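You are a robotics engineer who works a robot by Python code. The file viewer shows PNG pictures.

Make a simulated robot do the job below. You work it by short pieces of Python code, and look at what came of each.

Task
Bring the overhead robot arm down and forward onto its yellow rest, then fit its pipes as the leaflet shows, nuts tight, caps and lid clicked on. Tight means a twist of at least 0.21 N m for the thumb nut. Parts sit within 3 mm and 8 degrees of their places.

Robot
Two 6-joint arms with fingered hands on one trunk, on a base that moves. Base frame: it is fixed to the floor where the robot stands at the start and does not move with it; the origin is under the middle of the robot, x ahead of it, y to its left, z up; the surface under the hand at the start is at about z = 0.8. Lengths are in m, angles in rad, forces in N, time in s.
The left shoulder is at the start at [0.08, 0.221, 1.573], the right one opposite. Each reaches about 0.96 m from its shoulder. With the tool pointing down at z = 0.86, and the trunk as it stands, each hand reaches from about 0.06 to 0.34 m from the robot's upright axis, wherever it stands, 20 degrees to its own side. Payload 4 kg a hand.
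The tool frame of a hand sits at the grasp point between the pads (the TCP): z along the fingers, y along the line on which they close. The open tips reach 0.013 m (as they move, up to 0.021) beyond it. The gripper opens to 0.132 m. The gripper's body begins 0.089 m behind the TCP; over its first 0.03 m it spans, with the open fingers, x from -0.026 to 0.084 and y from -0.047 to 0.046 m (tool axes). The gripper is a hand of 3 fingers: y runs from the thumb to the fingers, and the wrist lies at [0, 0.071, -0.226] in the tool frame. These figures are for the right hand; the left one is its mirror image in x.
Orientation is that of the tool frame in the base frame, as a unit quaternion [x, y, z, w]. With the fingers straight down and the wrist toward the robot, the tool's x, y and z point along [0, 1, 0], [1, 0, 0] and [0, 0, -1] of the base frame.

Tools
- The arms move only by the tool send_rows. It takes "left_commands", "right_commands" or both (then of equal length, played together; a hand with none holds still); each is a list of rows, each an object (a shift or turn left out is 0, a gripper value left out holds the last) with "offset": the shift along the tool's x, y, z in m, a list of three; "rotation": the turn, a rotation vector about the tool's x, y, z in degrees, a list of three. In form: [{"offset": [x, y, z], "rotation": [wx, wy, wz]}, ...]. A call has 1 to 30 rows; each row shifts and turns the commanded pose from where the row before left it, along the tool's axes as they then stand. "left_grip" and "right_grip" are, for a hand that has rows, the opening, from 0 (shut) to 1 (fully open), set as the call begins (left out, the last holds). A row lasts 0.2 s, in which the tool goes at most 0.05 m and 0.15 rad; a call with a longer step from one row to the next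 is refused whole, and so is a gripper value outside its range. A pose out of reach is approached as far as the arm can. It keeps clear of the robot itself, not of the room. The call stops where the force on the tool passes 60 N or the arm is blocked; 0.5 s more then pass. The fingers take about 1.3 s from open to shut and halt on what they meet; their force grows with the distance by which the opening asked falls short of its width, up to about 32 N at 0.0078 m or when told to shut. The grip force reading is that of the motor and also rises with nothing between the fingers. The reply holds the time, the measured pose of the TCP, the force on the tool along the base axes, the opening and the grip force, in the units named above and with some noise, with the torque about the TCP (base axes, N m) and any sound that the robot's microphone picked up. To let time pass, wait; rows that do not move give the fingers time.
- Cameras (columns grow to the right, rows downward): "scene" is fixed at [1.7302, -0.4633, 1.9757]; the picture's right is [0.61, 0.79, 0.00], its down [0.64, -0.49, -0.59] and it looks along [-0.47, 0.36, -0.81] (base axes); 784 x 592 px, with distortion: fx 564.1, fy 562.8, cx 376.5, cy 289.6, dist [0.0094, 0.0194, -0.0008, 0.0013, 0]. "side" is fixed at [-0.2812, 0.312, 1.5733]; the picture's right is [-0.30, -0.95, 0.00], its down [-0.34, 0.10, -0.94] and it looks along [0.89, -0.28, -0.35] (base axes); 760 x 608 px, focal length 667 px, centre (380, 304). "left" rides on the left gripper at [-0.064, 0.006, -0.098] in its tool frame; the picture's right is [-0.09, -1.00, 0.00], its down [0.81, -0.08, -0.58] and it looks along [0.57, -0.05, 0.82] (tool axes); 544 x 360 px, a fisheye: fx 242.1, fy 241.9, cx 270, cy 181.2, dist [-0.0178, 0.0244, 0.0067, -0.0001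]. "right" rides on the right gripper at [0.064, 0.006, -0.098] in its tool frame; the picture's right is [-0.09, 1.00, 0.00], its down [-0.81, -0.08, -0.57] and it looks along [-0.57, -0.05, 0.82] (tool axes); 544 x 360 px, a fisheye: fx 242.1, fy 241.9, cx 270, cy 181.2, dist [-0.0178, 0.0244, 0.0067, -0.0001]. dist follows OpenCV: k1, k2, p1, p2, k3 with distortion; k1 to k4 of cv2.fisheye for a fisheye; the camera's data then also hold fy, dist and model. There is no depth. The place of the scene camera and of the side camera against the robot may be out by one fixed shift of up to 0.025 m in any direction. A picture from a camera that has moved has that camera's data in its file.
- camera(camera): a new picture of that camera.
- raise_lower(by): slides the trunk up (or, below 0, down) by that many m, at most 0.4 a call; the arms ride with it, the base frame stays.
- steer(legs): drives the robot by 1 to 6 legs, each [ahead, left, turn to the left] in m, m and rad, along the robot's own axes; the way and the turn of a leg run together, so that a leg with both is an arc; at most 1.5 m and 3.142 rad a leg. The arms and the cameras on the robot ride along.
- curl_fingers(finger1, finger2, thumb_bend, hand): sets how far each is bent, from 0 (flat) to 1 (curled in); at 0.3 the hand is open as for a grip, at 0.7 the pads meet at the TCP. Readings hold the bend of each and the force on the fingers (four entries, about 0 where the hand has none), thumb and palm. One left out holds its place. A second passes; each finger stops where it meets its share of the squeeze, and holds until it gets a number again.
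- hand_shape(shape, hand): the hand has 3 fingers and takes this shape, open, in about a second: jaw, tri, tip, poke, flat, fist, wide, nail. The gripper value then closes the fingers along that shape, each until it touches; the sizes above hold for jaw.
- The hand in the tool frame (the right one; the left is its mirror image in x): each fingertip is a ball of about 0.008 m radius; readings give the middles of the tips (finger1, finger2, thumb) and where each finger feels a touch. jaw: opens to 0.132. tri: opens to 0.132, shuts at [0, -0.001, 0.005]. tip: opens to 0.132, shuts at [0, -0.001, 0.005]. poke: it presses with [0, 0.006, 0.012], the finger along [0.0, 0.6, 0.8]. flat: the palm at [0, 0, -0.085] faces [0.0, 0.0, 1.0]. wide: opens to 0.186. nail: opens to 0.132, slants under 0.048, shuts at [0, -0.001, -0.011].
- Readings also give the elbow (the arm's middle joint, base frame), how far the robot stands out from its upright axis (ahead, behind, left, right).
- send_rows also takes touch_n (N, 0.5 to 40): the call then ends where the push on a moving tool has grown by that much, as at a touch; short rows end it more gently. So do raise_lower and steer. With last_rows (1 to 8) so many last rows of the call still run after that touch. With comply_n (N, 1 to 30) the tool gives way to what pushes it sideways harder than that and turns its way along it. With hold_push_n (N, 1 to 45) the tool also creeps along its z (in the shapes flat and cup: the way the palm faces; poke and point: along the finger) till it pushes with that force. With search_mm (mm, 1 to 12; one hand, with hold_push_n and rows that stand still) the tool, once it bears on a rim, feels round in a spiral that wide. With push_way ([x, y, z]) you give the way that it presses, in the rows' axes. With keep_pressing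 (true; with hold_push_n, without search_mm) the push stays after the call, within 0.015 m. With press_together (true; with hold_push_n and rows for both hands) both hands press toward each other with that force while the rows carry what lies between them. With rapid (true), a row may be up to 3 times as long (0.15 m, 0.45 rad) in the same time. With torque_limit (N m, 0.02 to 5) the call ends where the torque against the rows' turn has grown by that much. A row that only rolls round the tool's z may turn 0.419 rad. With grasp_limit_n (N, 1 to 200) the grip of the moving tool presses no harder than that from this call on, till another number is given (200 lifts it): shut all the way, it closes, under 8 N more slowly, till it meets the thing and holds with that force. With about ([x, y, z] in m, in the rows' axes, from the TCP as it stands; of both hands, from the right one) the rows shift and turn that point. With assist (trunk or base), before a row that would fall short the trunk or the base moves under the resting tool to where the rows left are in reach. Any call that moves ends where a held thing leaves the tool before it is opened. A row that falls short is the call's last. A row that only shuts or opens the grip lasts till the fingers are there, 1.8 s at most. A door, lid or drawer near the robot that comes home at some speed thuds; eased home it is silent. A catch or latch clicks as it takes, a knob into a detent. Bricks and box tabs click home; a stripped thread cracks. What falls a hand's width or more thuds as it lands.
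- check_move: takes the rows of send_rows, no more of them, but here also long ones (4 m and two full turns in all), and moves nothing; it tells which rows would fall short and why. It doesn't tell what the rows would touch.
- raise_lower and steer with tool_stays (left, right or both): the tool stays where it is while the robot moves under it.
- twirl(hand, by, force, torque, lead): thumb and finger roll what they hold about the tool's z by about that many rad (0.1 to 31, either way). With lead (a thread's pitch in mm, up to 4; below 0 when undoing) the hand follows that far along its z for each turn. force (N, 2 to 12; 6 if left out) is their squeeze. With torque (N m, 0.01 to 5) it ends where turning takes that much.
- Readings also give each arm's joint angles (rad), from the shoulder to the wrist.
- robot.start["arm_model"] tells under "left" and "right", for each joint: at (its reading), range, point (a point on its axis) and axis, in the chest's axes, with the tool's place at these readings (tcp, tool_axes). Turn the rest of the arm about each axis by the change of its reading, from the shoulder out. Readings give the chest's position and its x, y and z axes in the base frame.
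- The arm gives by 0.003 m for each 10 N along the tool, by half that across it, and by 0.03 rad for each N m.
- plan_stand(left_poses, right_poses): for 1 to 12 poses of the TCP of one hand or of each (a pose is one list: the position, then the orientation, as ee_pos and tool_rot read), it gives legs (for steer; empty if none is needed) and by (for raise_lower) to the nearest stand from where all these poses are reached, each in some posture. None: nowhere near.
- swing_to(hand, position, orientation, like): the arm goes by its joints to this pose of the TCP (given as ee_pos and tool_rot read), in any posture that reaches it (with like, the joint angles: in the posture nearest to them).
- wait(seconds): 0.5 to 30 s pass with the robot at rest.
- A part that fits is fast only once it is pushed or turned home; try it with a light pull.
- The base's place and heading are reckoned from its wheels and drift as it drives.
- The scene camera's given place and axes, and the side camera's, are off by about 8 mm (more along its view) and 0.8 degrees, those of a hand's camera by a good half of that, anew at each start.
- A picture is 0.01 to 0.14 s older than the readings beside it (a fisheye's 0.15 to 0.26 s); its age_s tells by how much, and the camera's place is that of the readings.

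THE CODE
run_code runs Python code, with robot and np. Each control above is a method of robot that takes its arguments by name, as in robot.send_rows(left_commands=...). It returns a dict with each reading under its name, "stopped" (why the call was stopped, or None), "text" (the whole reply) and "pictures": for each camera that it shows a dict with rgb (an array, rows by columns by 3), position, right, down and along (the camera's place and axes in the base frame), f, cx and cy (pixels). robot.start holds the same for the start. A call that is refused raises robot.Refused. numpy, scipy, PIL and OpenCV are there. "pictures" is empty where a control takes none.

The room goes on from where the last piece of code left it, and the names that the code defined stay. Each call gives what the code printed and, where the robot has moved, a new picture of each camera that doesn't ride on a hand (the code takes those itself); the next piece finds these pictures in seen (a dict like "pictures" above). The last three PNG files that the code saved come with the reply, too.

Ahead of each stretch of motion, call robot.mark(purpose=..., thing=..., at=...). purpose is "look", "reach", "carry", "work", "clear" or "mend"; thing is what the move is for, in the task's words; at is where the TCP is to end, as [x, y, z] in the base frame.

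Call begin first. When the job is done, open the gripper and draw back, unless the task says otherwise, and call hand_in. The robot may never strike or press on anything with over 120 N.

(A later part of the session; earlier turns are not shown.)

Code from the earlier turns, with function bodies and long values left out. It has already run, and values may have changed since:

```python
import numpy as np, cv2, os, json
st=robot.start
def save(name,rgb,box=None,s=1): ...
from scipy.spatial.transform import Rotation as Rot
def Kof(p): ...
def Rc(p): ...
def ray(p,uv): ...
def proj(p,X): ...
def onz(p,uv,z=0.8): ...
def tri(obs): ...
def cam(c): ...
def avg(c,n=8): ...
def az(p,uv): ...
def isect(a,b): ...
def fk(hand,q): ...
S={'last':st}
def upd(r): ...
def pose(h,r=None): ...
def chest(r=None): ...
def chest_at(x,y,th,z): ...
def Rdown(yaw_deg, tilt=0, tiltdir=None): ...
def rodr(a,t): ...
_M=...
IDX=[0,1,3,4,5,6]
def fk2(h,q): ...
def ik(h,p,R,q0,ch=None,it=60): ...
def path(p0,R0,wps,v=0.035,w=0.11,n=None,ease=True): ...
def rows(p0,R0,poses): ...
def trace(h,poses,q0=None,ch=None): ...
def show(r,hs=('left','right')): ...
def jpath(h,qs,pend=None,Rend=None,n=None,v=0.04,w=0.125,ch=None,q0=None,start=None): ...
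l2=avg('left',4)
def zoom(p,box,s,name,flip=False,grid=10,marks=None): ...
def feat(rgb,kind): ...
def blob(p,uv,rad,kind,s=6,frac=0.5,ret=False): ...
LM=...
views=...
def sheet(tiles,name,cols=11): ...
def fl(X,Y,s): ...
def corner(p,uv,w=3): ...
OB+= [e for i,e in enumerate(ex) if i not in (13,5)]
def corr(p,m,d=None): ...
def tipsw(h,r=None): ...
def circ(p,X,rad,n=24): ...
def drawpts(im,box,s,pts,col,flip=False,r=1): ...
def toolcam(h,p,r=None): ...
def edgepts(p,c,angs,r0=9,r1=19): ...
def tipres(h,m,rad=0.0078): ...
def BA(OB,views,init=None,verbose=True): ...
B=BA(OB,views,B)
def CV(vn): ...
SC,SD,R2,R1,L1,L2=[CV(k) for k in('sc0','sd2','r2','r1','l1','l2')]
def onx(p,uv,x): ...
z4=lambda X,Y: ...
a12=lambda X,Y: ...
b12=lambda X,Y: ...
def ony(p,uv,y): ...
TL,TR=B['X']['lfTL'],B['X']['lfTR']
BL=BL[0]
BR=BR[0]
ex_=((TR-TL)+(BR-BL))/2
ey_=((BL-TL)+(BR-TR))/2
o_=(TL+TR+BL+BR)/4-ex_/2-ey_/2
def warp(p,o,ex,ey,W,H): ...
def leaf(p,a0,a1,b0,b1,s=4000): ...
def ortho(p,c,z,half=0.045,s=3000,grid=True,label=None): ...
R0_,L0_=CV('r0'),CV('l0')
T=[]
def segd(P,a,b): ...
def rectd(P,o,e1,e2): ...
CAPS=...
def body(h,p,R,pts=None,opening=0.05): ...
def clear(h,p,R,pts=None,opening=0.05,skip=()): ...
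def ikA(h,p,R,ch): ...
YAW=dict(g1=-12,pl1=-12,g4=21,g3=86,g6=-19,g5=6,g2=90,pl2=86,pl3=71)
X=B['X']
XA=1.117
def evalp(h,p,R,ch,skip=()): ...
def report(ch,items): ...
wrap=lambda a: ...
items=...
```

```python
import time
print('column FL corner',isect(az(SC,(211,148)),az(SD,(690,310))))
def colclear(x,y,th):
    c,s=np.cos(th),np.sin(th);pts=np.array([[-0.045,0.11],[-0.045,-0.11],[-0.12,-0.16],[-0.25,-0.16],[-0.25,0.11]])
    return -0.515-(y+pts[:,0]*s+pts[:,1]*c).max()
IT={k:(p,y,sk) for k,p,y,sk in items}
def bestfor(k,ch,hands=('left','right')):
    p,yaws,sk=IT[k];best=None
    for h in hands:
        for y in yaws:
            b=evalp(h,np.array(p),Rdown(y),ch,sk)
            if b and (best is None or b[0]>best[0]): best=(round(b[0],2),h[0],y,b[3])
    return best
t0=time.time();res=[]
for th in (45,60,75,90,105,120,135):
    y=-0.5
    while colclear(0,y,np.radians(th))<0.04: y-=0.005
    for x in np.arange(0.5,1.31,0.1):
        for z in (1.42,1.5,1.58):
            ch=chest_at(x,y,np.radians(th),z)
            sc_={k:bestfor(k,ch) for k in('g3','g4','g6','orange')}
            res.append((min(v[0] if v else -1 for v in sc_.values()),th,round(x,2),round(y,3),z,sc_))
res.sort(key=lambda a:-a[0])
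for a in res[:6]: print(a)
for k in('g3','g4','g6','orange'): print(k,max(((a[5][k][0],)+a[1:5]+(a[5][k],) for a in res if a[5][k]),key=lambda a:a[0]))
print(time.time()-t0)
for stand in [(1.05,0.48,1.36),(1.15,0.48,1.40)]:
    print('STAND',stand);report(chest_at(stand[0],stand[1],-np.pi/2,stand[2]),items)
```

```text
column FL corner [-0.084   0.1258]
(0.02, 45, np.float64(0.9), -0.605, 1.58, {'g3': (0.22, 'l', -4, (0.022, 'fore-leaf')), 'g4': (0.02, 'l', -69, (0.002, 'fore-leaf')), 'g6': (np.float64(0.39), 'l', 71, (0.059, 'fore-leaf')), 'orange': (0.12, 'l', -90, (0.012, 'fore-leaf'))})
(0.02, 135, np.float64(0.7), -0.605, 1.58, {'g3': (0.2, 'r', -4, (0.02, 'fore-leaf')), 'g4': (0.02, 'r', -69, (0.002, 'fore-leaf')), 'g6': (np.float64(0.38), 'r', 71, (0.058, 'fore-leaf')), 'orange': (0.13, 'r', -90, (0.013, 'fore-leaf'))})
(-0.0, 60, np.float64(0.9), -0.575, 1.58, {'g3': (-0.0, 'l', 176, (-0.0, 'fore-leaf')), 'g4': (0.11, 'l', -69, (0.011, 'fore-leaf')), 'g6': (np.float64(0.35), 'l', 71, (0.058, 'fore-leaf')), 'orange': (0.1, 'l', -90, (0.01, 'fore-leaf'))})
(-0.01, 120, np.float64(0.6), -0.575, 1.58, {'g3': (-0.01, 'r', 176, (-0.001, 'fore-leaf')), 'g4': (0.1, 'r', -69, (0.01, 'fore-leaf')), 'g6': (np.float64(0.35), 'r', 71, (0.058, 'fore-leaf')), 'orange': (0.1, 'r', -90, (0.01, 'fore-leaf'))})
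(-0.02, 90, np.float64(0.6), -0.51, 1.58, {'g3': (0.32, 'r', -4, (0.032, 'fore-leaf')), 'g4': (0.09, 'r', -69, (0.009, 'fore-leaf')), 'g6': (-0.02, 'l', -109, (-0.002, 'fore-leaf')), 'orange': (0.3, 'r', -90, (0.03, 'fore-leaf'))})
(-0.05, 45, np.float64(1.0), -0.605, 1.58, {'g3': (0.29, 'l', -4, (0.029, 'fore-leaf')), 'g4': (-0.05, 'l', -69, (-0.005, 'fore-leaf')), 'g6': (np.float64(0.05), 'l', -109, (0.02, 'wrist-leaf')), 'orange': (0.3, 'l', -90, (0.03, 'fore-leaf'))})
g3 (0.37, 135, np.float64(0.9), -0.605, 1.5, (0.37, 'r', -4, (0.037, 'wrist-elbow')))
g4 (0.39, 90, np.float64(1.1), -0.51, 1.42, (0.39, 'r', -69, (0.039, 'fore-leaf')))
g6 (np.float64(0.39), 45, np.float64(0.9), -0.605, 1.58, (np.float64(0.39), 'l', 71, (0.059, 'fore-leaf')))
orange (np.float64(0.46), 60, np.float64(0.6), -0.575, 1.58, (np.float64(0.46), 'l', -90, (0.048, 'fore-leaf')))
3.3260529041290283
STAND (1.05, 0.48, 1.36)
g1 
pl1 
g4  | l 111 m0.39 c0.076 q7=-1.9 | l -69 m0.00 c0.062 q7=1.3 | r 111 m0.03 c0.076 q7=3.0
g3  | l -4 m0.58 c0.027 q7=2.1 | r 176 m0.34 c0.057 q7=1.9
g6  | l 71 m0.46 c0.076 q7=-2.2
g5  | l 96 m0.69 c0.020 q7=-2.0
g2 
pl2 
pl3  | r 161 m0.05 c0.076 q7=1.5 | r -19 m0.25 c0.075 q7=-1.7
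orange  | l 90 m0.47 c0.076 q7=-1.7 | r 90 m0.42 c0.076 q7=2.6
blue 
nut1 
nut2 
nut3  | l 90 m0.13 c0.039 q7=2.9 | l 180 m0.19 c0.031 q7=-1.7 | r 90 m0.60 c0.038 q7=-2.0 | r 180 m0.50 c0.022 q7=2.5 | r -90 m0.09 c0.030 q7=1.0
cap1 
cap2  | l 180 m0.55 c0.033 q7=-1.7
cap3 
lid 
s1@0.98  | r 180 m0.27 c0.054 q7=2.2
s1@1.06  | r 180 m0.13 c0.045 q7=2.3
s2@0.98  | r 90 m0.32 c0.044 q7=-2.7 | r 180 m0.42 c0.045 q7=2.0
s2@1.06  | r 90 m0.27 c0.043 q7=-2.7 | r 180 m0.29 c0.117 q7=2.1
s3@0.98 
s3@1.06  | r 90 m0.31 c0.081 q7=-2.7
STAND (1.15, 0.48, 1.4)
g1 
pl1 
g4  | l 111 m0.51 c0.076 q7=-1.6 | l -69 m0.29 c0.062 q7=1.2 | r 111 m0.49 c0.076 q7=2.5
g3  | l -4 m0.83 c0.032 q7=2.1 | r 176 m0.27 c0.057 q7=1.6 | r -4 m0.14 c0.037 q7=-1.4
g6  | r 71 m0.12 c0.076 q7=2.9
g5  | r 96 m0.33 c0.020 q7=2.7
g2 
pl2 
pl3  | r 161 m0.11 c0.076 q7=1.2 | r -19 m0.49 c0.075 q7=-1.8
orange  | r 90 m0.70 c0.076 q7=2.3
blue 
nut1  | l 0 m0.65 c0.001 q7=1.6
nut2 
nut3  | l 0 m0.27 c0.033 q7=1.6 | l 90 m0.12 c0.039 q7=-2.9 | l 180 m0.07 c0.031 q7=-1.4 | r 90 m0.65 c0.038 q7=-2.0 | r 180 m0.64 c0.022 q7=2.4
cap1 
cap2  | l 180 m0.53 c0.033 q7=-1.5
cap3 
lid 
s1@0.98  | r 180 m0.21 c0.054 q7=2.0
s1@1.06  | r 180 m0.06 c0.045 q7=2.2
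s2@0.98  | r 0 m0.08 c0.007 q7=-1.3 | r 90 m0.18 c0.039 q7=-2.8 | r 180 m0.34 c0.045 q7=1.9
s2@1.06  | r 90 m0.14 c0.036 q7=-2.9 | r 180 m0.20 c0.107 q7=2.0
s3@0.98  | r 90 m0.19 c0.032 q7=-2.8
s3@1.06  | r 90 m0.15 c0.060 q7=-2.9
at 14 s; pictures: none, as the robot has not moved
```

```python
S['d']=B['d'][1].copy();CC=np.array([1.0,-0.2,0])
def O2W(p,R=None):
    d=S['d'];Rz=Rot.from_euler('z',d[2]).as_matrix();q=Rz@(np.array(p,float)-CC)+CC+[d[0],d[1],0]
    return q if R is None else (q,Rz@R)
def W2O(p,R=None):
    d=S['d'];Rz=Rot.from_euler('z',d[2]).as_matrix();q=Rz.T@(np.array(p,float)-CC-[d[0],d[1],0])+CC
    return q if R is None else (q,Rz.T@R)
def wpose(h,r=None): return O2W(*pose(h,r))
def wchest(): return O2W(*chest())
def wbase():
    b=S['last']['robot x, y, heading'];p=O2W([b[0],b[1],0]);return np.array([p[0],p[1],b[2]+S['d'][2]])
def wcam(c,n=3):
    p=avg(c,n);q=corr(p,B['m'][c],S['d'] if c in('left','right') else None);q['raw']=p;return q
def mark(purpose,thing,p): robot.mark(purpose=purpose,thing=thing,at=[round(float(x),3) for x in W2O(p)])
def audit(h,P,opening=0.05,skip=(),q0=None,ch=None,full=False):
    tr=trace(h,P,q0,ch or wchest());rg=_M[h][5];worst=(9,'');mg=9;em=0;dq=0;qp=None
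    for i,((p,R),(q,e,pts)) in enumerate(zip(P,tr)):
        c=clear(h,p,R,pts,opening,skip);m=np.minimum(q-rg[:,0],rg[:,1]-q)[IDX].min()
        if full: print(i,p.round(3),q.round(2),round(e,4),c)
        if c[0]<worst[0]: worst=c+(i,)
        if qp is not None: dq=max(dq,np.abs(q-qp).max())
        mg=min(mg,m);em=max(em,e);qp=q
    print(h,'rows',len(P),'ikerr',round(em,4),'jointmargin',round(mg,2),'max dq',round(dq,2),'clear',worst,'qend',tr[-1][0].round(2))
    return tr[-1][0]
def wshow(r,hs):
    print('t',r.get('time'),'stopped:',r['stopped'],'base',wbase().round(4),'chest z',r['chest position'][2])
    for h in hs:
        p,R=wpose(h,r);print(h,'p',p,'z',R[:,2].round(3),'yaw',round(np.degrees(np.arctan2(R[1,1],R[0,1])),1),'F',r[h+'_contact_force'],'M',r[h+'_moment'],'w',r[h+'_width'],'g',r[h+'_grasp_force'],'ff',r[h+'_finger forces'],'q',r[h+'_joint angles'])
    for k in r:
        if k not in st and 'joints allow' not in k: print('  ',k,':',r[k])
def play(h,P,grip=None,start=None,**kw):
    p0,R0=start or wpose(h);a={h+'_commands':rows(p0,R0,P)}
    if grip is not None: a[h+'_grip']=float(grip)
    r=upd(robot.send_rows(**a,**kw));wshow(r,[h]);return r
SH=np.array([-0.0568,1.4022]);L1_=0.4782;L2_=0.4325
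def armpose(t1,ph,rel=20,along=L2_-0.003,up=-0.033,x=1.117):
    t,f=np.radians(t1),np.radians(ph);e=SH+L1_*np.array([np.sin(t),-np.cos(t)])
    g=e+along*np.array([-np.cos(f),np.sin(f)])+up*np.array([np.sin(f),np.cos(f)])
    return np.array([x,g[0],g[1]]),Rdown(180,90-ph-rel,90)
print(wbase())
G0=armpose(33.34,40.1);print(G0[0])
pre=(G0[0]-0.06*(G0[1][:,2]*0.5+0.5*np.array([0,.765,-.644])),G0[1])
PA=path(*wpose('right'),[(np.array([1.125,-0.30,1.295]),Rdown(180,36,90)),pre])
sk=tuple(k for k in CAPS if k not in('sh','base','beam','post','restL','restR'))
q=audit('right',PA+[G0],0.09,sk)
way=[(33.34,40.1),(33.3,30),(32,20),(27,12),(20,8),(13,6),(9,5),(9,0)]
q=audit('right',[armpose(*w) for w in way],0.056,sk,q0=q,full=True)
```

```text
[ 0.8846 -1.0176  1.5713]
[ 1.117  -0.1438  1.2541]
right rows 11 ikerr 0.0 jointmargin 0.29 max dq 0.35 clear (0.067, 'hand-sh', 10) qend [-0.1   1.04  0.    0.74 -0.76 -1.4  -1.3 ]
0 [ 1.117 -0.144  1.254] [-0.1   1.04  0.    0.74 -0.76 -1.4  -1.3 ] 0.0 (0.067, 'hand-sh')
1 [ 1.117 -0.183  1.189] [-0.11  0.71  0.    1.11 -0.8  -1.3  -1.2 ] 0.0001 (0.146, 'hand-sh')
2 [ 1.117 -0.218  1.113] [-0.12  0.48  0.    1.2  -0.92 -1.1  -0.94] 0.0 (0.161, 'fing-restL')
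3 [ 1.117 -0.267  1.033] [-0.13  0.3   0.    1.16 -1.13 -0.93 -0.57] 0.0 (0.076, 'fing-restL')
4 [ 1.117 -0.323  0.98 ] [-0.15  0.16  0.    1.15 -1.3  -0.87 -0.3 ] 0.0 (0.051, 'fing-restL')
5 [ 1.117 -0.38   0.948] [-0.18  0.04  0.    1.18 -1.41 -0.87 -0.13] 0.0 (0.086, 'fing-restL')
6 [ 1.117 -0.413  0.934] [-0.2  -0.03  0.    1.21 -1.46 -0.88 -0.04] 0.0 (0.098, 'cam-table')
7 [ 1.117 -0.411  0.897] [-0.2   0.06  0.    0.9  -1.72 -0.9   0.34] 0.0 (0.051, 'cam-table')
right rows 8 ikerr 0.0001 jointmargin 0.61 max dq 0.39 clear (0.051, 'fing-restL', 4) qend [-0.2   0.06  0.    0.9  -1.72 -0.9   0.34]
at 14 s; pictures: none, as the robot has not moved
```

```python
mark('reach','overhead robot arm',G0[0])
r=play('right',PA[:-1]+[pre],grip=0.68)
c=wcam('right')
def ring(c,ax,rad,n=40):
    ax=np.array(ax,float);a=np.cross(ax,[0.9,0.1,0.3]);a/=np.linalg.norm(a);b=np.cross(ax,a);t=np.linspace(0,2*np.pi,n,endpoint=False)
    return np.array(c)+rad*(np.outer(np.cos(t),a)+np.outer(np.sin(t),b))
ax=[0,np.sin(np.radians(40.1)),np.cos(np.radians(40.1))]
M=np.vstack([ring(armpose(33.34,40.1,along=L2_,up=u)[0],ax,rr) for u,rr in((-0.071,.024),(-0.06,.028),(0.036,.028))])
zoom(c,(100,60,460,360),3,'r.png',flip=True,grid=20,marks=proj(c,M))
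print(r['right_fingertips'])
```

```text
t 16.7 stopped: None base [ 0.8854 -1.019   1.5693] chest z 1.5724
right p [ 1.1125 -0.1834  1.2995] z [ 0.005  0.499 -0.867] yaw 179.9 F [0.3, 0.0, -0.1] M [-0.01, -0.02, 0.01] w 0.0917 g 0.0 ff [0.0, 0.0, 0.0, 0.0, 0.1, 0.0] q [-0.103, 0.902, 0.0, 1.154, -0.754, -1.599, -1.478]
[[0.0124, 0.0522, 0.0057], [-0.0119, 0.0521, 0.0059], [0.0, -0.0541, 0.0046]]
at 17 s; pictures: scene, side, r.png
```

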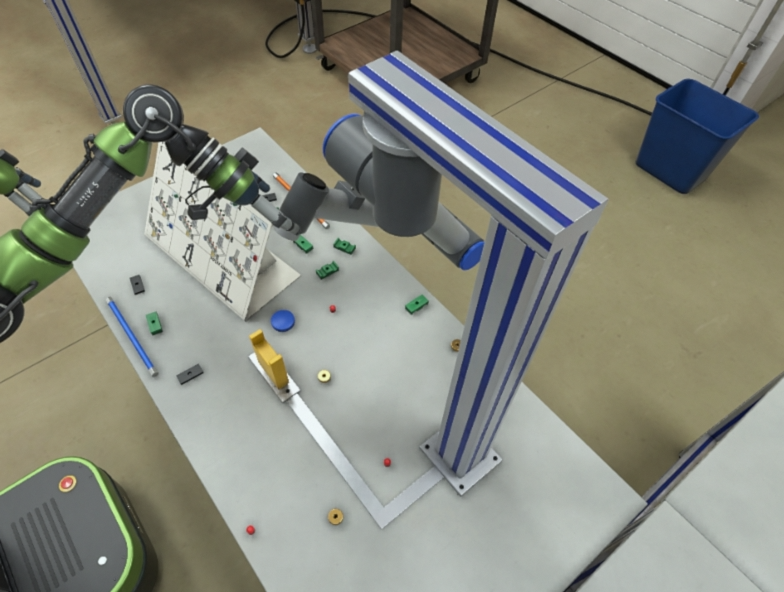

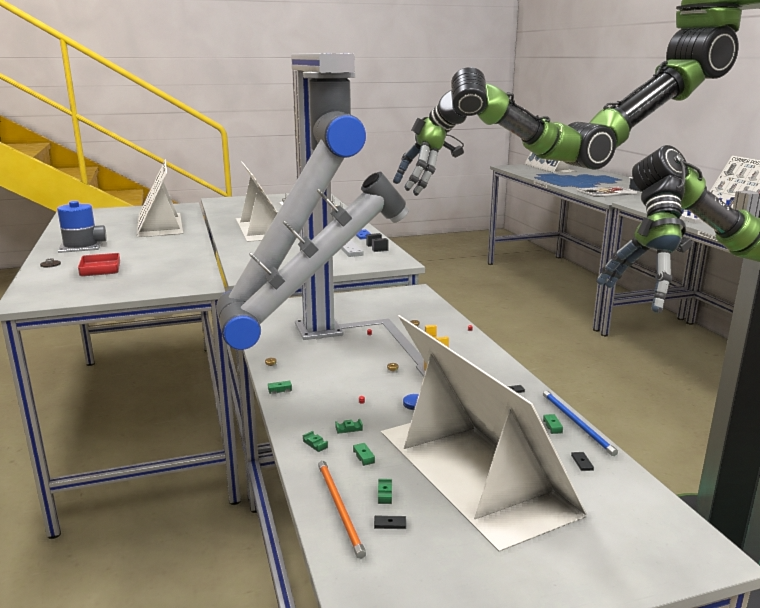

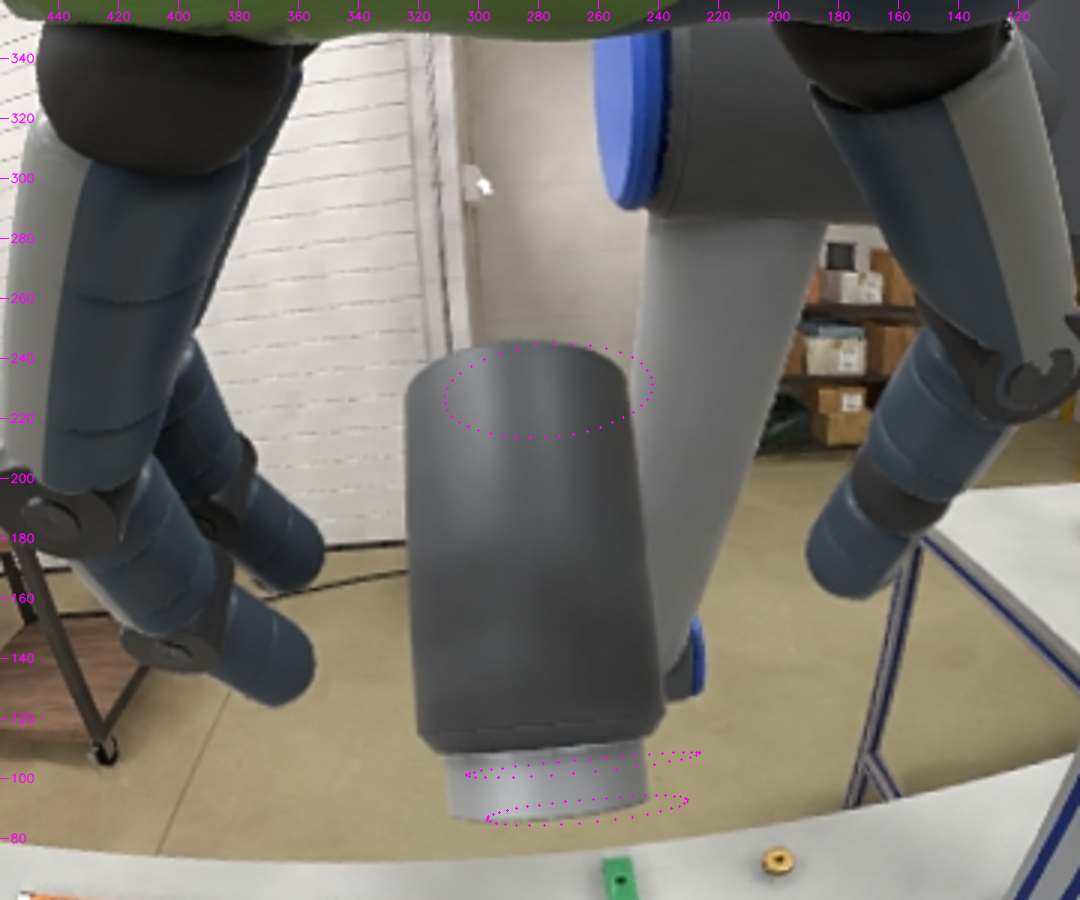

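```python
ALIVE=set(LM)
def detect(p,keys=None,extra=0.012,X=None):
    X=X or B['X'];out=[]
    for k in (keys or sorted(ALIVE)):
        if (X[k]-p['position'])@p['along']<0.02: continue
        uv=proj(p,X[k])
        if not(2<uv[0]<p['rgb'].shape[1]-2 and 2<uv[1]<p['rgb'].shape[0]-2): continue
        D=np.linalg.norm(X[k]-p['position']);rad=p['f']*(LM[k][3]*1.3+extra)/D+3
        b=blob(p,uv,rad,LM[k][0],frac=0.4)
        if b is not None: out.append((k,b,uv,rad))
    return out
def showdet(items,name='a.png'):
    T=[]
    for lab,p,det in items:
        for k,b,uv,rad in det:
            h=int(rad);t=cv2.resize(zoom(p,(b[0]-h,b[1]-h,b[0]+h,b[1]+h),6,None,grid=0,marks=[b]),(120,120),interpolation=cv2.INTER_AREA)
            cv2.putText(t,f'{lab} {k}',(2,12),0,0.42,(255,0,255),1,cv2.LINE_AA);T.append(t)
    sheet(T,name)
cr=wcam('right');cl=wcam('left')
dr=detect(cr);dl=detect(cl)
for k,b,uv,_ in dr+dl: print(k,(b-uv).round(2))
showdet([('r',cr,dr),('l',cl,dl)])
print(l2['position'],cl['raw']['position'],l2['along'],cl['raw']['along'])
print(r['text'])
save('r.png',cr['rgb'][::-1,::-1],None,2)
```

```text
g2 [2.38 0.83]
g3 [2.43 1.  ]
g4 [2.3  1.11]
g5 [2.   1.62]
nut3 [2.33 0.8 ]
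pl3 [  8.46 -12.46]
cap2 [ 0.69 -0.63]
g1 [ 2.6  -0.47]
lid [ 0.47 -5.66]
pl1 [ 2.51 -0.82]
pl2 [ 3.18 -1.62]
[ 0.6966 -0.5714  1.2202] [ 0.6928 -0.5712  1.2188] [-0.0682  0.8369 -0.5431] [-0.0642  0.837  -0.5435]
time: 16.7
left_ee_pos: [0.6856, -0.4756, 1.152]
left_tool_rot: [0.689, 0.699, 0.134, -0.135]
left_contact_force: [0.8, -0.4, 0.0]
left_moment: [0.01, -0.01, -0.02]
left_width: 0.1317
left_grasp_force: 0.0
left_shape: jaw
left_bend: [0.3, 0.3, 0.3]
left_finger forces: [0.0, 0.1, 0.0, 0.0, 0.1, 0.1]
left_fingertips: [[-0.0114, 0.0738, 0.0048], [0.0122, 0.0746, 0.0054], [-0.0007, -0.0747, 0.0033]]
left_joint angles: [-0.239, 0.098, 0.0, 2.066, -0.808, -1.866, -1.555]
left_elbow: [0.6863, -0.8617, 1.203]
right_ee_pos: [1.1105, -0.1744, 1.2995]
right_tool_rot: [0.688, -0.678, -0.182, -0.183]
right_contact_force: [0.3, 0.0, -0.1]
right_moment: [-0.01, -0.02, 0.01]
right_width: 0.0917
right_grasp_force: 0.0
right_shape: jaw
right_bend: [0.43, 0.43, 0.42]
right_finger forces: [0.0, 0.0, 0.0, 0.0, 0.1, 0.0]
right_fingertips: [[0.0124, 0.0522, 0.0057], [-0.0119, 0.0521, 0.0059], [0.0, -0.0541, 0.0046]]
right_joint angles: [-0.103, 0.902, 0.0, 1.154, -0.754, -1.599, -1.478]
right_elbow: [1.0778, -0.6096, 1.3687]
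right joints allow a turn about the tool's z of: [1.047, -1.396]
trunk travel left (down, up): [-0.825, 0.015]
robot x, y, heading: [0.8957, -1.0133, 1.584]
stands out: [0.857, 0.29, 0.307, 0.303]
chest position: [0.8934, -1.0049, 1.5724]
chest axes: [[-0.0123, 0.9999, -0.003], [-0.9999, -0.0123, 0.0], [-0.0001, 0.003, 1.0]]
at 17 s; pictures: a.png, r.png
```

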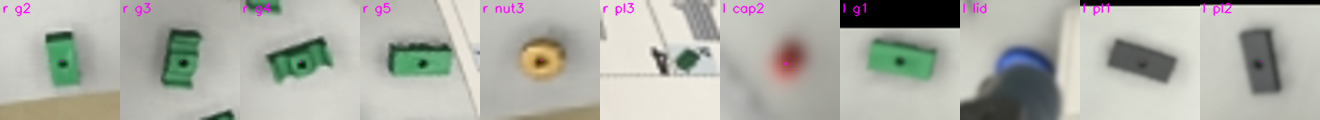

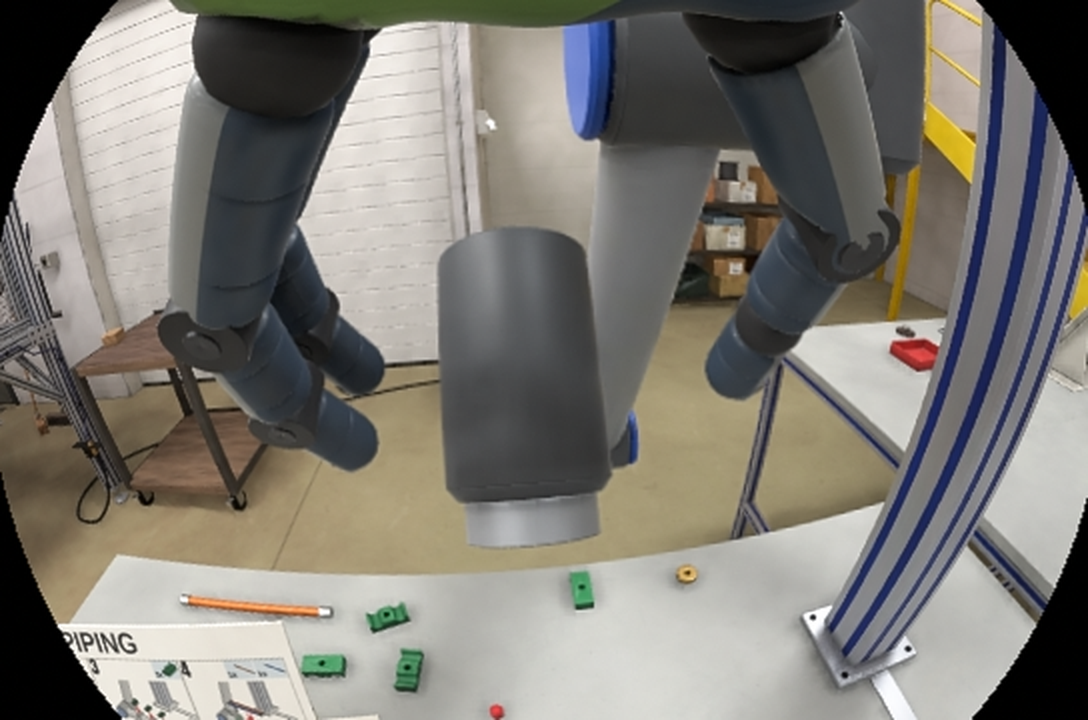

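```python
r=upd(robot.wait(seconds=0.5));wshow(r,['right','left'])
cr2=wcam('right');cl2=wcam('left')
print(cr['position'],cr2['position'],cl['position'],cl2['position'])
dr=detect(cr2,['g2','g3','g4','g5','nut3','cap1']);dl=detect(cl2,['cap2','g1','pl1','pl2'])
for k,b,uv,_ in dr+dl: print(k,(b-uv).round(2))
views['r3']=('right',2,cr2['raw']);views['l3']=('left',2,cl2['raw'])
OB+=[['r3',k,b] for k,b,_,_ in dr]+[['l3',k,b] for k,b,_,_ in dl]
for k in('bA','bB','bD'):
    b=blob(cr2,proj(cr2,B['X'][k])+[1.5,0.5],4,'dark',frac=.6)
    if b is not None: OB.append(['r3',k,b]);print(k,b-proj(cr2,B['X'][k]))
for k in('lfTL','tcA'):
    b=corner(cl2,proj(cl2,B['X'][k])+[2,0]);OB.append(['l3',k,b,0.6]);print(k,b-proj(cl2,B['X'][k]))
b=corner(cr2,proj(cr2,B['X']['lfTR'])+[3,0]);OB.append(['r3','lfTR',b,0.6]);print(b-proj(cr2,B['X']['lfTR']))
B=BA(OB,views,B);S['d']=B['d'][2].copy()
SC,SD,R2,R1,L1,L2,R3=[CV(k) for k in('sc0','sd2','r2','r1','l1','l2','r3')]
for k in('shcap','elcap','g2','lid','bA'): print(k,B['X'][k])
print('flange',tri([(SD,z4(764,700)),(R2,fl(607,378,2.5))]),tri([(SD,z4(764,700)),(R3,fl(534,533,2))]))
print('housing top',tri([(SD,z4(645,563)),(SC,(314.5,181.3))]))
print('ears',tri([(SC,a12(250,168)),(R2,b12(520,275))]),tri([(SC,a12(490,472)),(R2,b12(1065,240))]))
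print(wpose('right')[0])
```

```text
t 17.2 stopped: None base [ 0.8854 -1.019   1.5693] chest z 1.5724
right p [ 1.1129 -0.1834  1.2979] z [ 0.006  0.5   -0.866] yaw 179.9 F [-0.2, 0.4, -0.1] M [0.0, 0.01, 0.0] w 0.0917 g 0.0 ff [0.0, 0.0, 0.1, 0.0, 0.0, 0.1] q [-0.103, 0.904, 0.0, 1.152, -0.752, -1.597, -1.478]
left p [ 0.6832 -0.4778  1.1517] z [ 0.001  0.374 -0.928] yaw -0.0 F [-0.1, -1.3, 0.3] M [-0.01, 0.01, -0.03] w 0.1317 g 0.0 ff [0.0, 0.0, 0.1, 0.1, 0.1, 0.1] q [-0.239, 0.098, 0.0, 2.065, -0.808, -1.866, -1.555]
   left_mean force : [0.02, -0.01, -0.05]
   right_mean force : [0.01, 0.34, -0.09]
[ 1.1076 -0.2918  1.3562] [ 1.1085 -0.2903  1.3556] [ 0.6949 -0.57    1.2227] [ 0.6949 -0.5695  1.2225]
g2 [1.82 0.6 ]
g3 [1.88 0.7 ]
g4 [1.72 0.74]
g5 [1.49 1.37]
nut3 [1.76 0.55]
cap2 [ 0.89 -0.55]
g1 [ 2.75 -0.24]
pl1 [ 2.56 -0.56]
pl2 [ 3.45 -1.4 ]
bA [ 1.7475 -0.0891]
bB [ 1.5347 -0.0928]
bD [1.7276 0.1137]
lfTL [ 2.1484 -1.0654]
tcA [1.0859 0.1839]
[3.9525 1.6985]
scene [19.2313 -5.1098 -2.8105] [-0.5371  0.0182  0.4832]
side [-8.7001  8.8671 -8.9679] [0.1226 0.2776 0.0964]
left [-6.381   4.9933  0.8509] [-0.7311  0.0502 -0.4596]
right [-1.0117  1.1772 -4.7118] [-0.0268 -0.0991  0.3461]
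drift [None, array([ 0.0017, -0.0076, -0.0145]), array([ 0.0068, -0.0078, -0.0144])] table dz 0.0014751498212883668
sc0 rms 0.16  []
sd2 rms 0.15  []
l0 rms 0.12 [-0.2  0.8  0.3 -1.4  0.1 -1.4] []
r0 rms 0.31 [-0.1  0.8  0.9 -1.7 -2.3  0.1] []
l1 rms 0.13 [ 0.5 -0.4  0.2  1.   1.5  0.5] []
r1 rms 0.2 [-0.2 -0.4  0.2 -0.8 -0.   1. ] []
l2 rms 0.21 [-1.1  0.5 -0.1 -0.5 -2.  -0.7] []
r2 rms 0.16 [ 1.  -0.3 -0.3  1.5  2.1  1.1] []
r3 rms 0.17 [-0.2 -0.4 -0.1  1.3  0.5 -0.3] []
l3 rms 0.27 [ 0.1  0.9 -0.3 -1.3  0.1 -0. ] []
shcap [ 1.1588 -0.0567  1.4021]
elcap [1.0773 0.2063 1.0027]
g2 [1.1737 0.1174 0.8092]
lid [ 1.0059 -0.1733  0.8073]
bA [ 1.468  -0.105   0.8124]
flange (array([ 1.1163, -0.1709,  1.2278]), [0.0005, 0.0005]) (array([ 1.1139, -0.1692,  1.2287]), [0.0012, 0.0012])
housing top (array([ 1.1168, -0.0986,  1.3091]), [0.0023, 0.0023])
ears (array([ 1.0753, -0.2664,  0.929 ]), [0.0, 0.0]) (array([ 1.1542, -0.2653,  0.9268]), [0.0002, 0.0002])
[ 1.1181 -0.1838  1.2979]
at 17 s; pictures: scene, side
```

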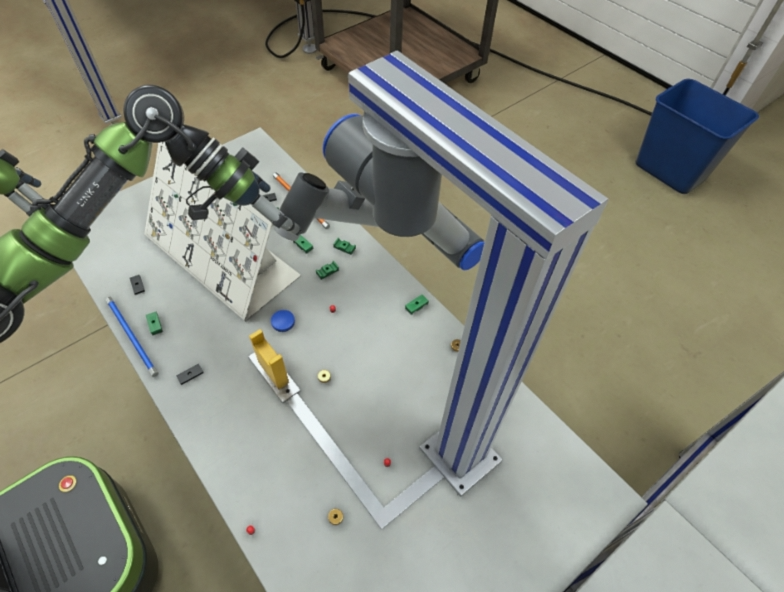

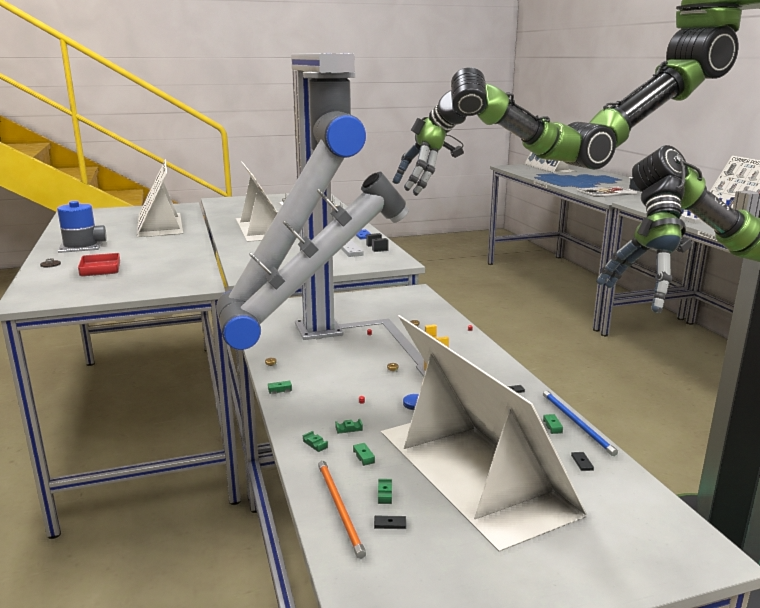

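```python
hc=armpose(33.34,40.1,along=L2_,up=-0.033)[0]
g=cv2.cvtColor(R3['rgb'],cv2.COLOR_RGB2GRAY).astype(float)
for v in (100,120,140,160):
    row=g[v];gl=np.abs(np.gradient(row))
    print(v,[(u,round(gl[u])) for u in range(228,335) if gl[u]>8 and gl[u]>=gl[u-1] and gl[u]>=gl[u+1]])
M=np.vstack([ring(armpose(33.34,40.1,along=L2_,up=u,x=1.1135)[0],ax,rr) for u,rr in((-0.071,.024),(-0.056,.029),(0.036,.029))])
zoom(R3,(210,60,350,270),5,'r.png',flip=True,grid=20,marks=proj(R3,M))
```

```text
100 [(243, 15)]
120 [(237, 32), (320, 28)]
140 [(228, 8), (232, 26), (239, 14), (321, 24)]
160 [(242, 12), (323, 18)]
at 17 s; pictures: r.png
```

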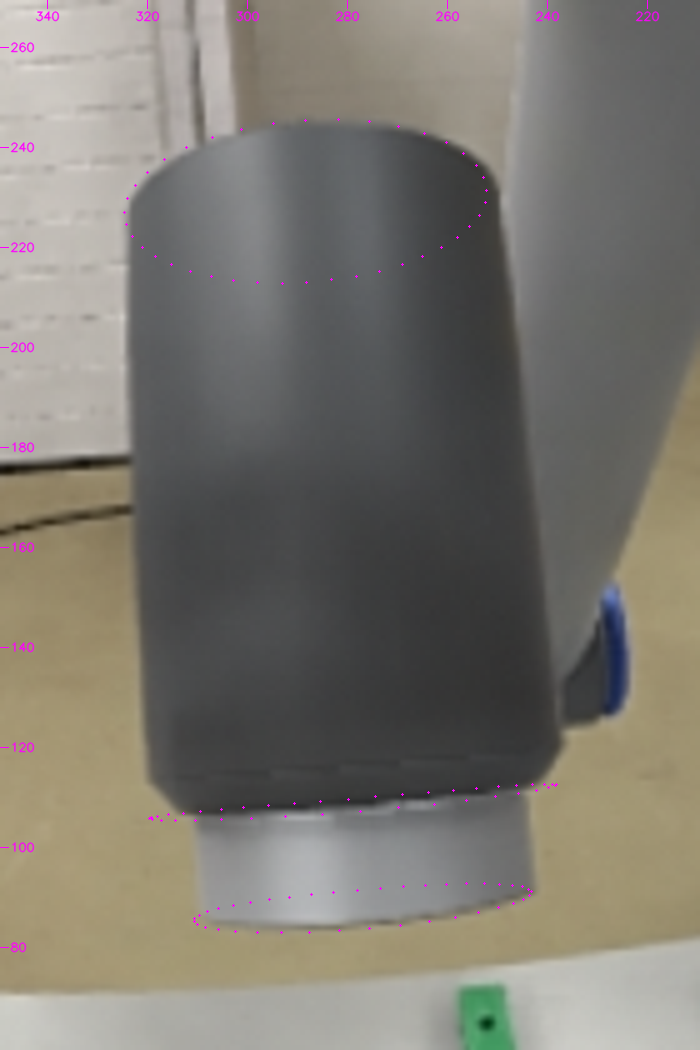

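```python
XA=1.114
G0=armpose(33.34,40.1,x=XA,up=-0.031)
mark('reach','overhead robot arm',G0[0])
r=play('right',path(*wpose('right'),[G0],v=0.02))
r=play('right',[wpose('right')],grip=0.0)
print(r['right_fingertips'])
c=wcam('right');save('r.png',c['rgb'][::-1,::-1],None,2)
```

```text
t 19.0 stopped: None base [ 0.8908 -1.0195  1.5696] chest z 1.5724
right p [ 1.1134 -0.1398  1.2572] z [-0.002  0.496 -0.868] yaw 179.8 F [0.7, -0.1, 0.4] M [0.0, -0.01, 0.01] w 0.0917 g 0.1 ff [0.1, 0.0, 0.1, 0.0, 0.0, 0.0] q [-0.099, 1.026, 0.0, 0.787, -0.75, -1.422, -1.314]
t 21.7 stopped: None base [ 0.8908 -1.0195  1.5696] chest z 1.5722
right p [ 1.1152 -0.1395  1.2559] z [-0.004  0.495 -0.869] yaw 179.9 F [-0.5, 1.0, -0.9] M [0.01, 0.04, 0.06] w 0.0521 g 31.6 ff [15.1, 15.8, 0.1, 0.1, 31.3, 0.0] q [-0.098, 1.025, 0.0, 0.789, -0.747, -1.421, -1.316]
   left_mean force : [0.1, -0.16, -0.01]
   right_mean force : [-0.17, 0.13, 0.2]
   right_touch : [[0.0119, 0.0325, 0.004], [-0.0108, 0.0306, 0.0043], [-0.0006, -0.0256, 0.0021]]
[[0.0127, 0.0375, 0.0057], [-0.0122, 0.0353, 0.0053], [-0.0002, -0.03, 0.0029]]
at 22 s; pictures: scene, side, r.png
```

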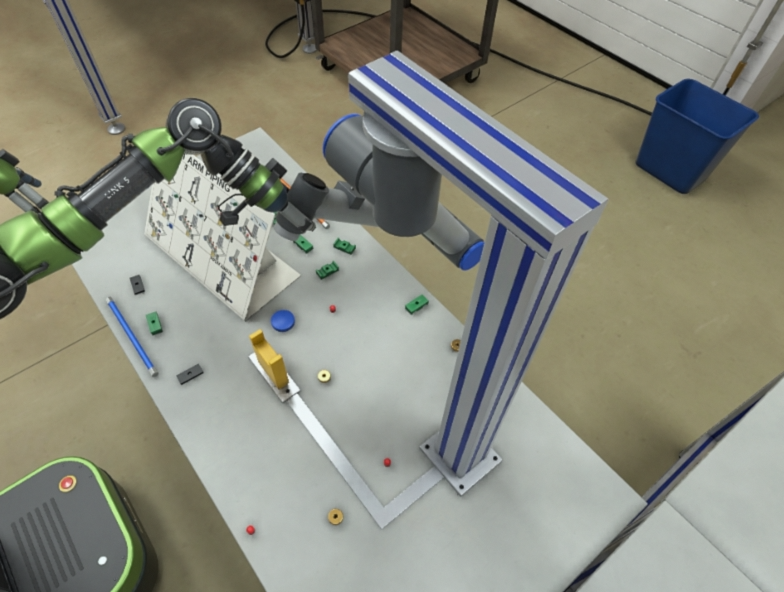

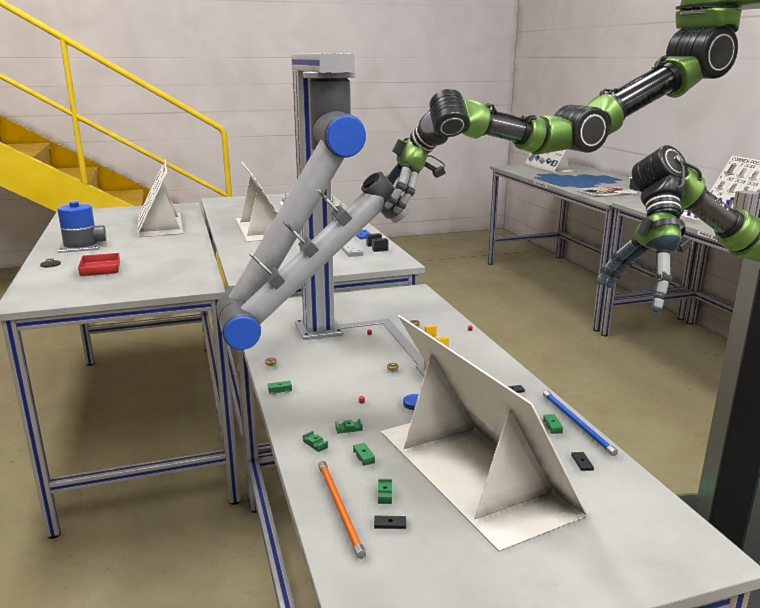

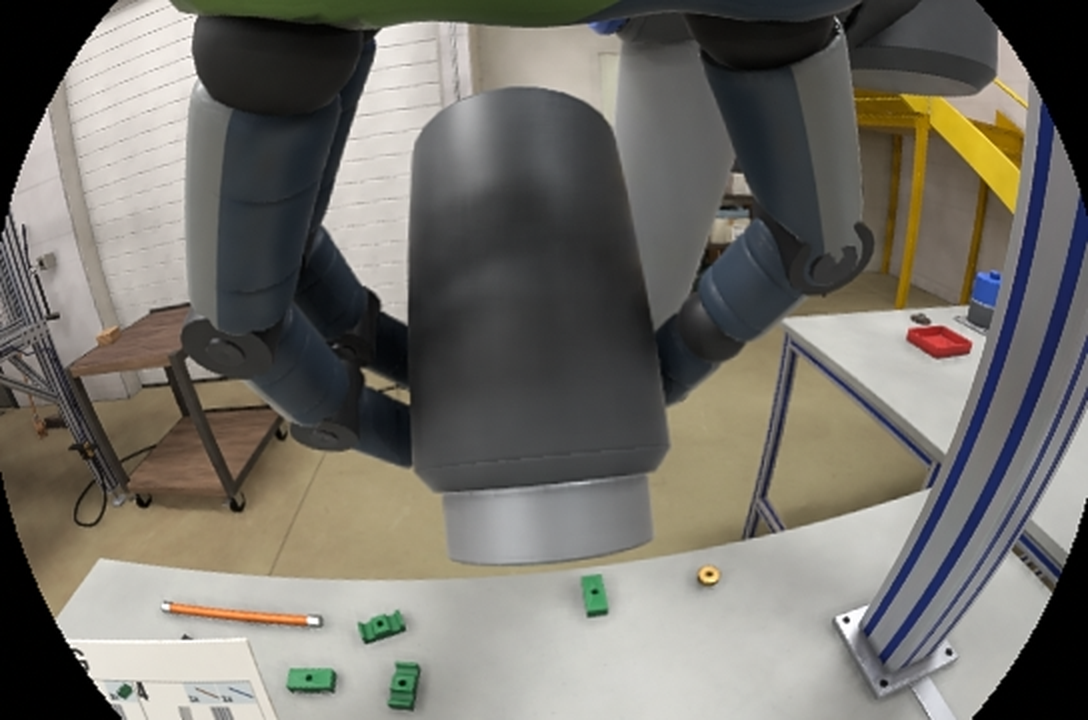

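```python
p,R=wpose('right');t,f=np.radians(33.34),np.radians(40.1);e=SH+L1_*np.array([np.sin(t),-np.cos(t)])
al=(p[1:]-e)@[-np.cos(f),np.sin(f)];up=(p[1:]-e)@[np.sin(f),np.cos(f)];print(al,up)
AP=lambda t1,ph:armpose(t1,ph,along=al,up=up,x=p[0])
mark('work','overhead robot arm',AP(9,0)[0])
c0=AP(33.34,40.1)
P=path(*c0,[AP(33.3,35),AP(33.1,30),AP(32.5,25),AP(31,20)],v=0.016)
r=play('right',P,start=c0);c0=P[-1];print(c0[0],r['right_fingertips'])
```

```text
0.4273628833388007 -0.028858962742938997
t 24.5 stopped: None base [ 0.8907 -1.0195  1.5696] chest z 1.5728
right p [ 1.1143 -0.22    1.1148] z [-0.008  0.771 -0.637] yaw -179.6 F [0.3, 8.2, 4.3] M [0.01, 0.14, 0.02] w 0.0521 g 32.0 ff [15.2, 16.4, 0.1, 0.0, 32.7, 0.0] q [-0.122, 0.45, 0.0, 1.262, -0.902, -1.114, -0.956]
   right_touch : [[0.0121, 0.0314, 0.0042], [-0.0112, 0.0299, 0.0035], [-0.0002, -0.0263, 0.002]]
[ 1.1152 -0.222   1.1114] [[0.0127, 0.0375, 0.0057], [-0.0122, 0.0353, 0.0053], [-0.0002, -0.03, 0.0029]]
at 24 s; pictures: scene, side
```

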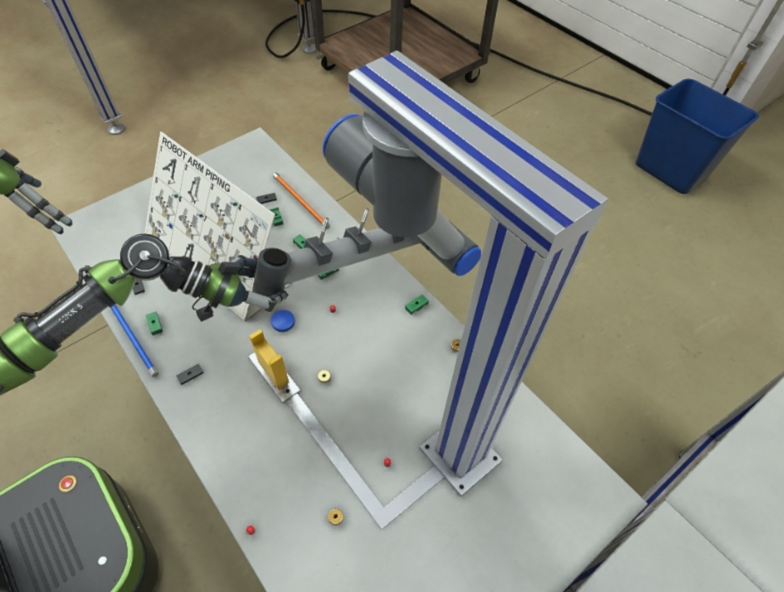

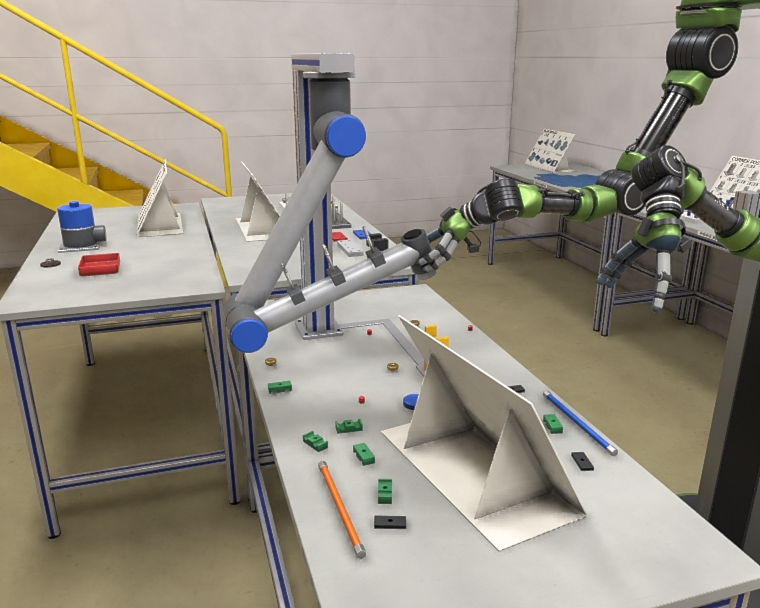

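```python
P=path(*c0,[AP(28,14.5),AP(24,10.5),AP(18,6.5),AP(12,3.5)],v=0.018)
r=play('right',P,start=c0);c0=P[-1];print(c0[0],r['right_fingertips'])
def elbow_est():
    s=wcam('side');b=blob(s,proj(s,[1.0773,*(SH+L1_*np.array([np.sin(np.radians(S['t1'])),-np.cos(np.radians(S['t1']))]))]),26,'blue')
    e=onx(s,b,1.0773);return e,np.degrees(np.arctan2(e[1]-SH[0],SH[1]-e[2])),np.linalg.norm(e[1:]-SH)
S['t1']=12;print(elbow_est())
c=wcam('right');save('r.png',c['rgb'][::-1,::-1],None,2)
```

```text
t 28.1 stopped: None base [ 0.8907 -1.0195  1.5696] chest z 1.5728
right p [ 1.1127 -0.3788  0.9398] z [-0.001  0.919 -0.395] yaw -179.9 F [2.1, 14.3, 6.2] M [0.03, 0.01, -0.04] w 0.0517 g 31.9 ff [14.1, 15.8, 0.1, 0.0, 32.2, 0.0] q [-0.192, 0.04, 0.0, 1.126, -1.506, -0.871, 0.016]
   right_touch : [[0.0115, 0.0305, 0.0029], [-0.0106, 0.0302, 0.0043], [0.0002, -0.027, 0.0036]]
[ 1.1152 -0.3857  0.9317] [[0.0113, 0.0359, 0.0046], [-0.0115, 0.034, 0.0048], [-0.0002, -0.0321, 0.0036]]
(array([1.0773, 0.0492, 0.9354]), np.float64(12.791789533803135), np.float64(0.4786795513334594))
at 28 s; pictures: scene, side, r.png
```

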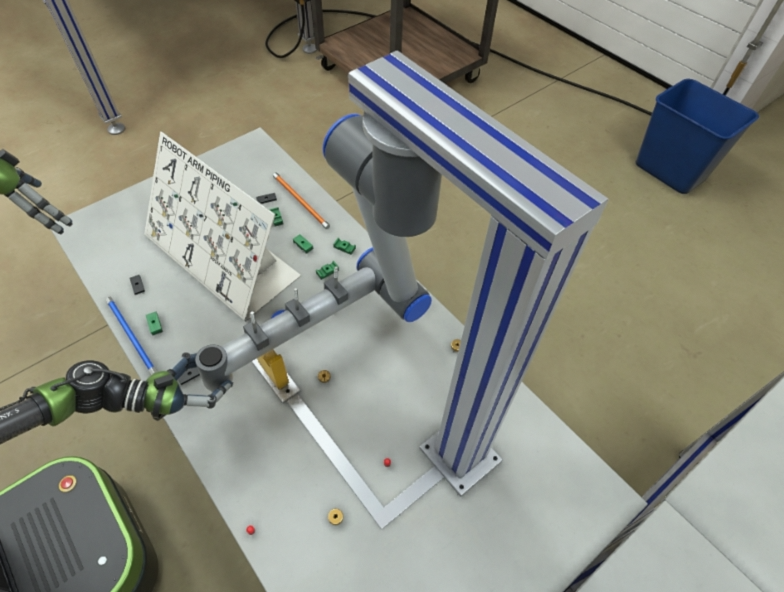

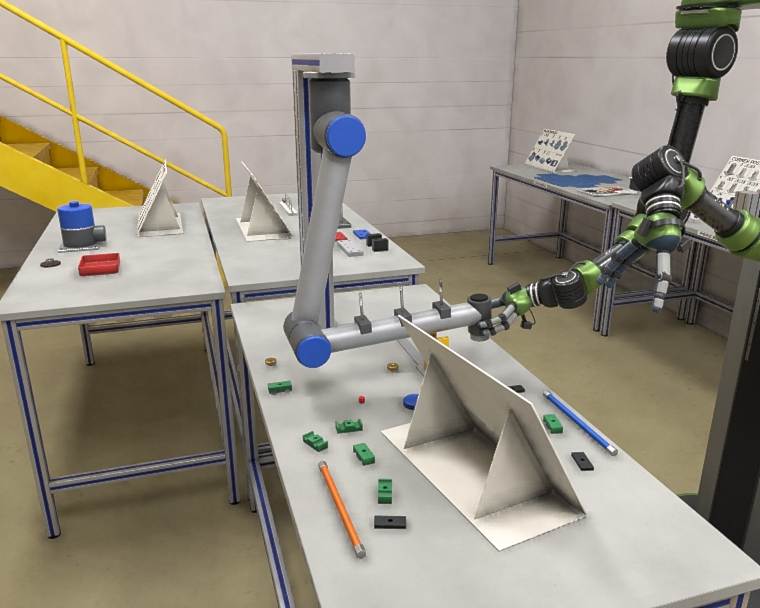

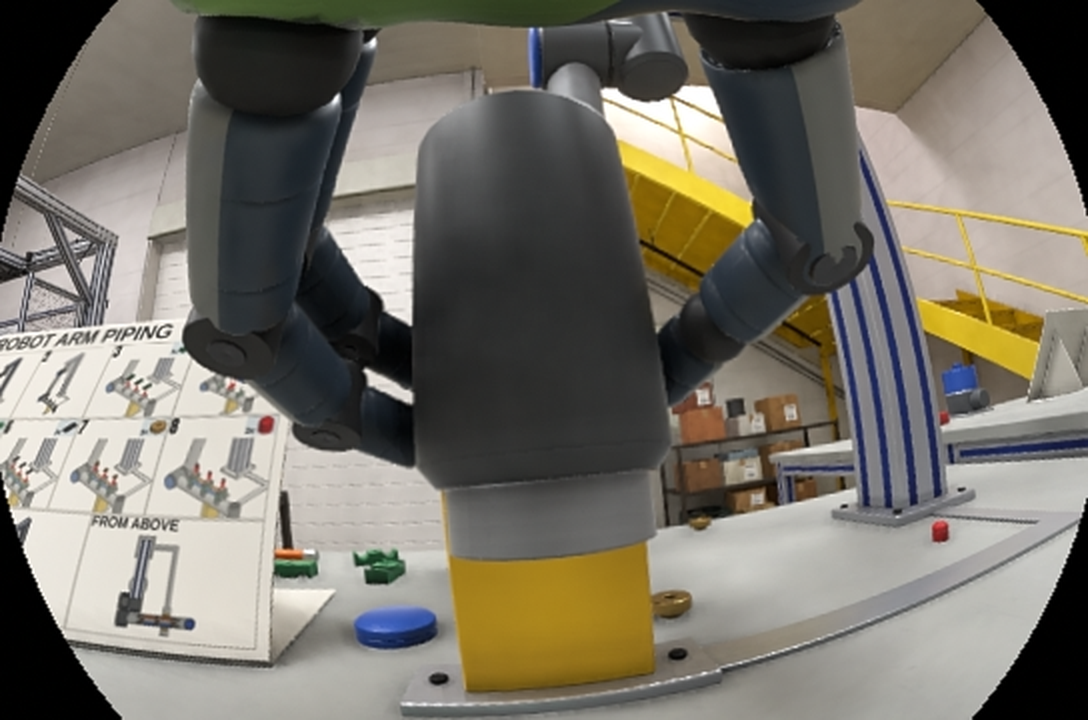

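```python
R4=wcam('right',8)
im=leaf(R4,0.68,0.92,0.72,0.97,12000);save('a.png',im)
save('b.png',leaf(R4,0.48,1.0,0.12,0.72,6000))
```

```text
at 28 s; pictures: a.png, b.png
```

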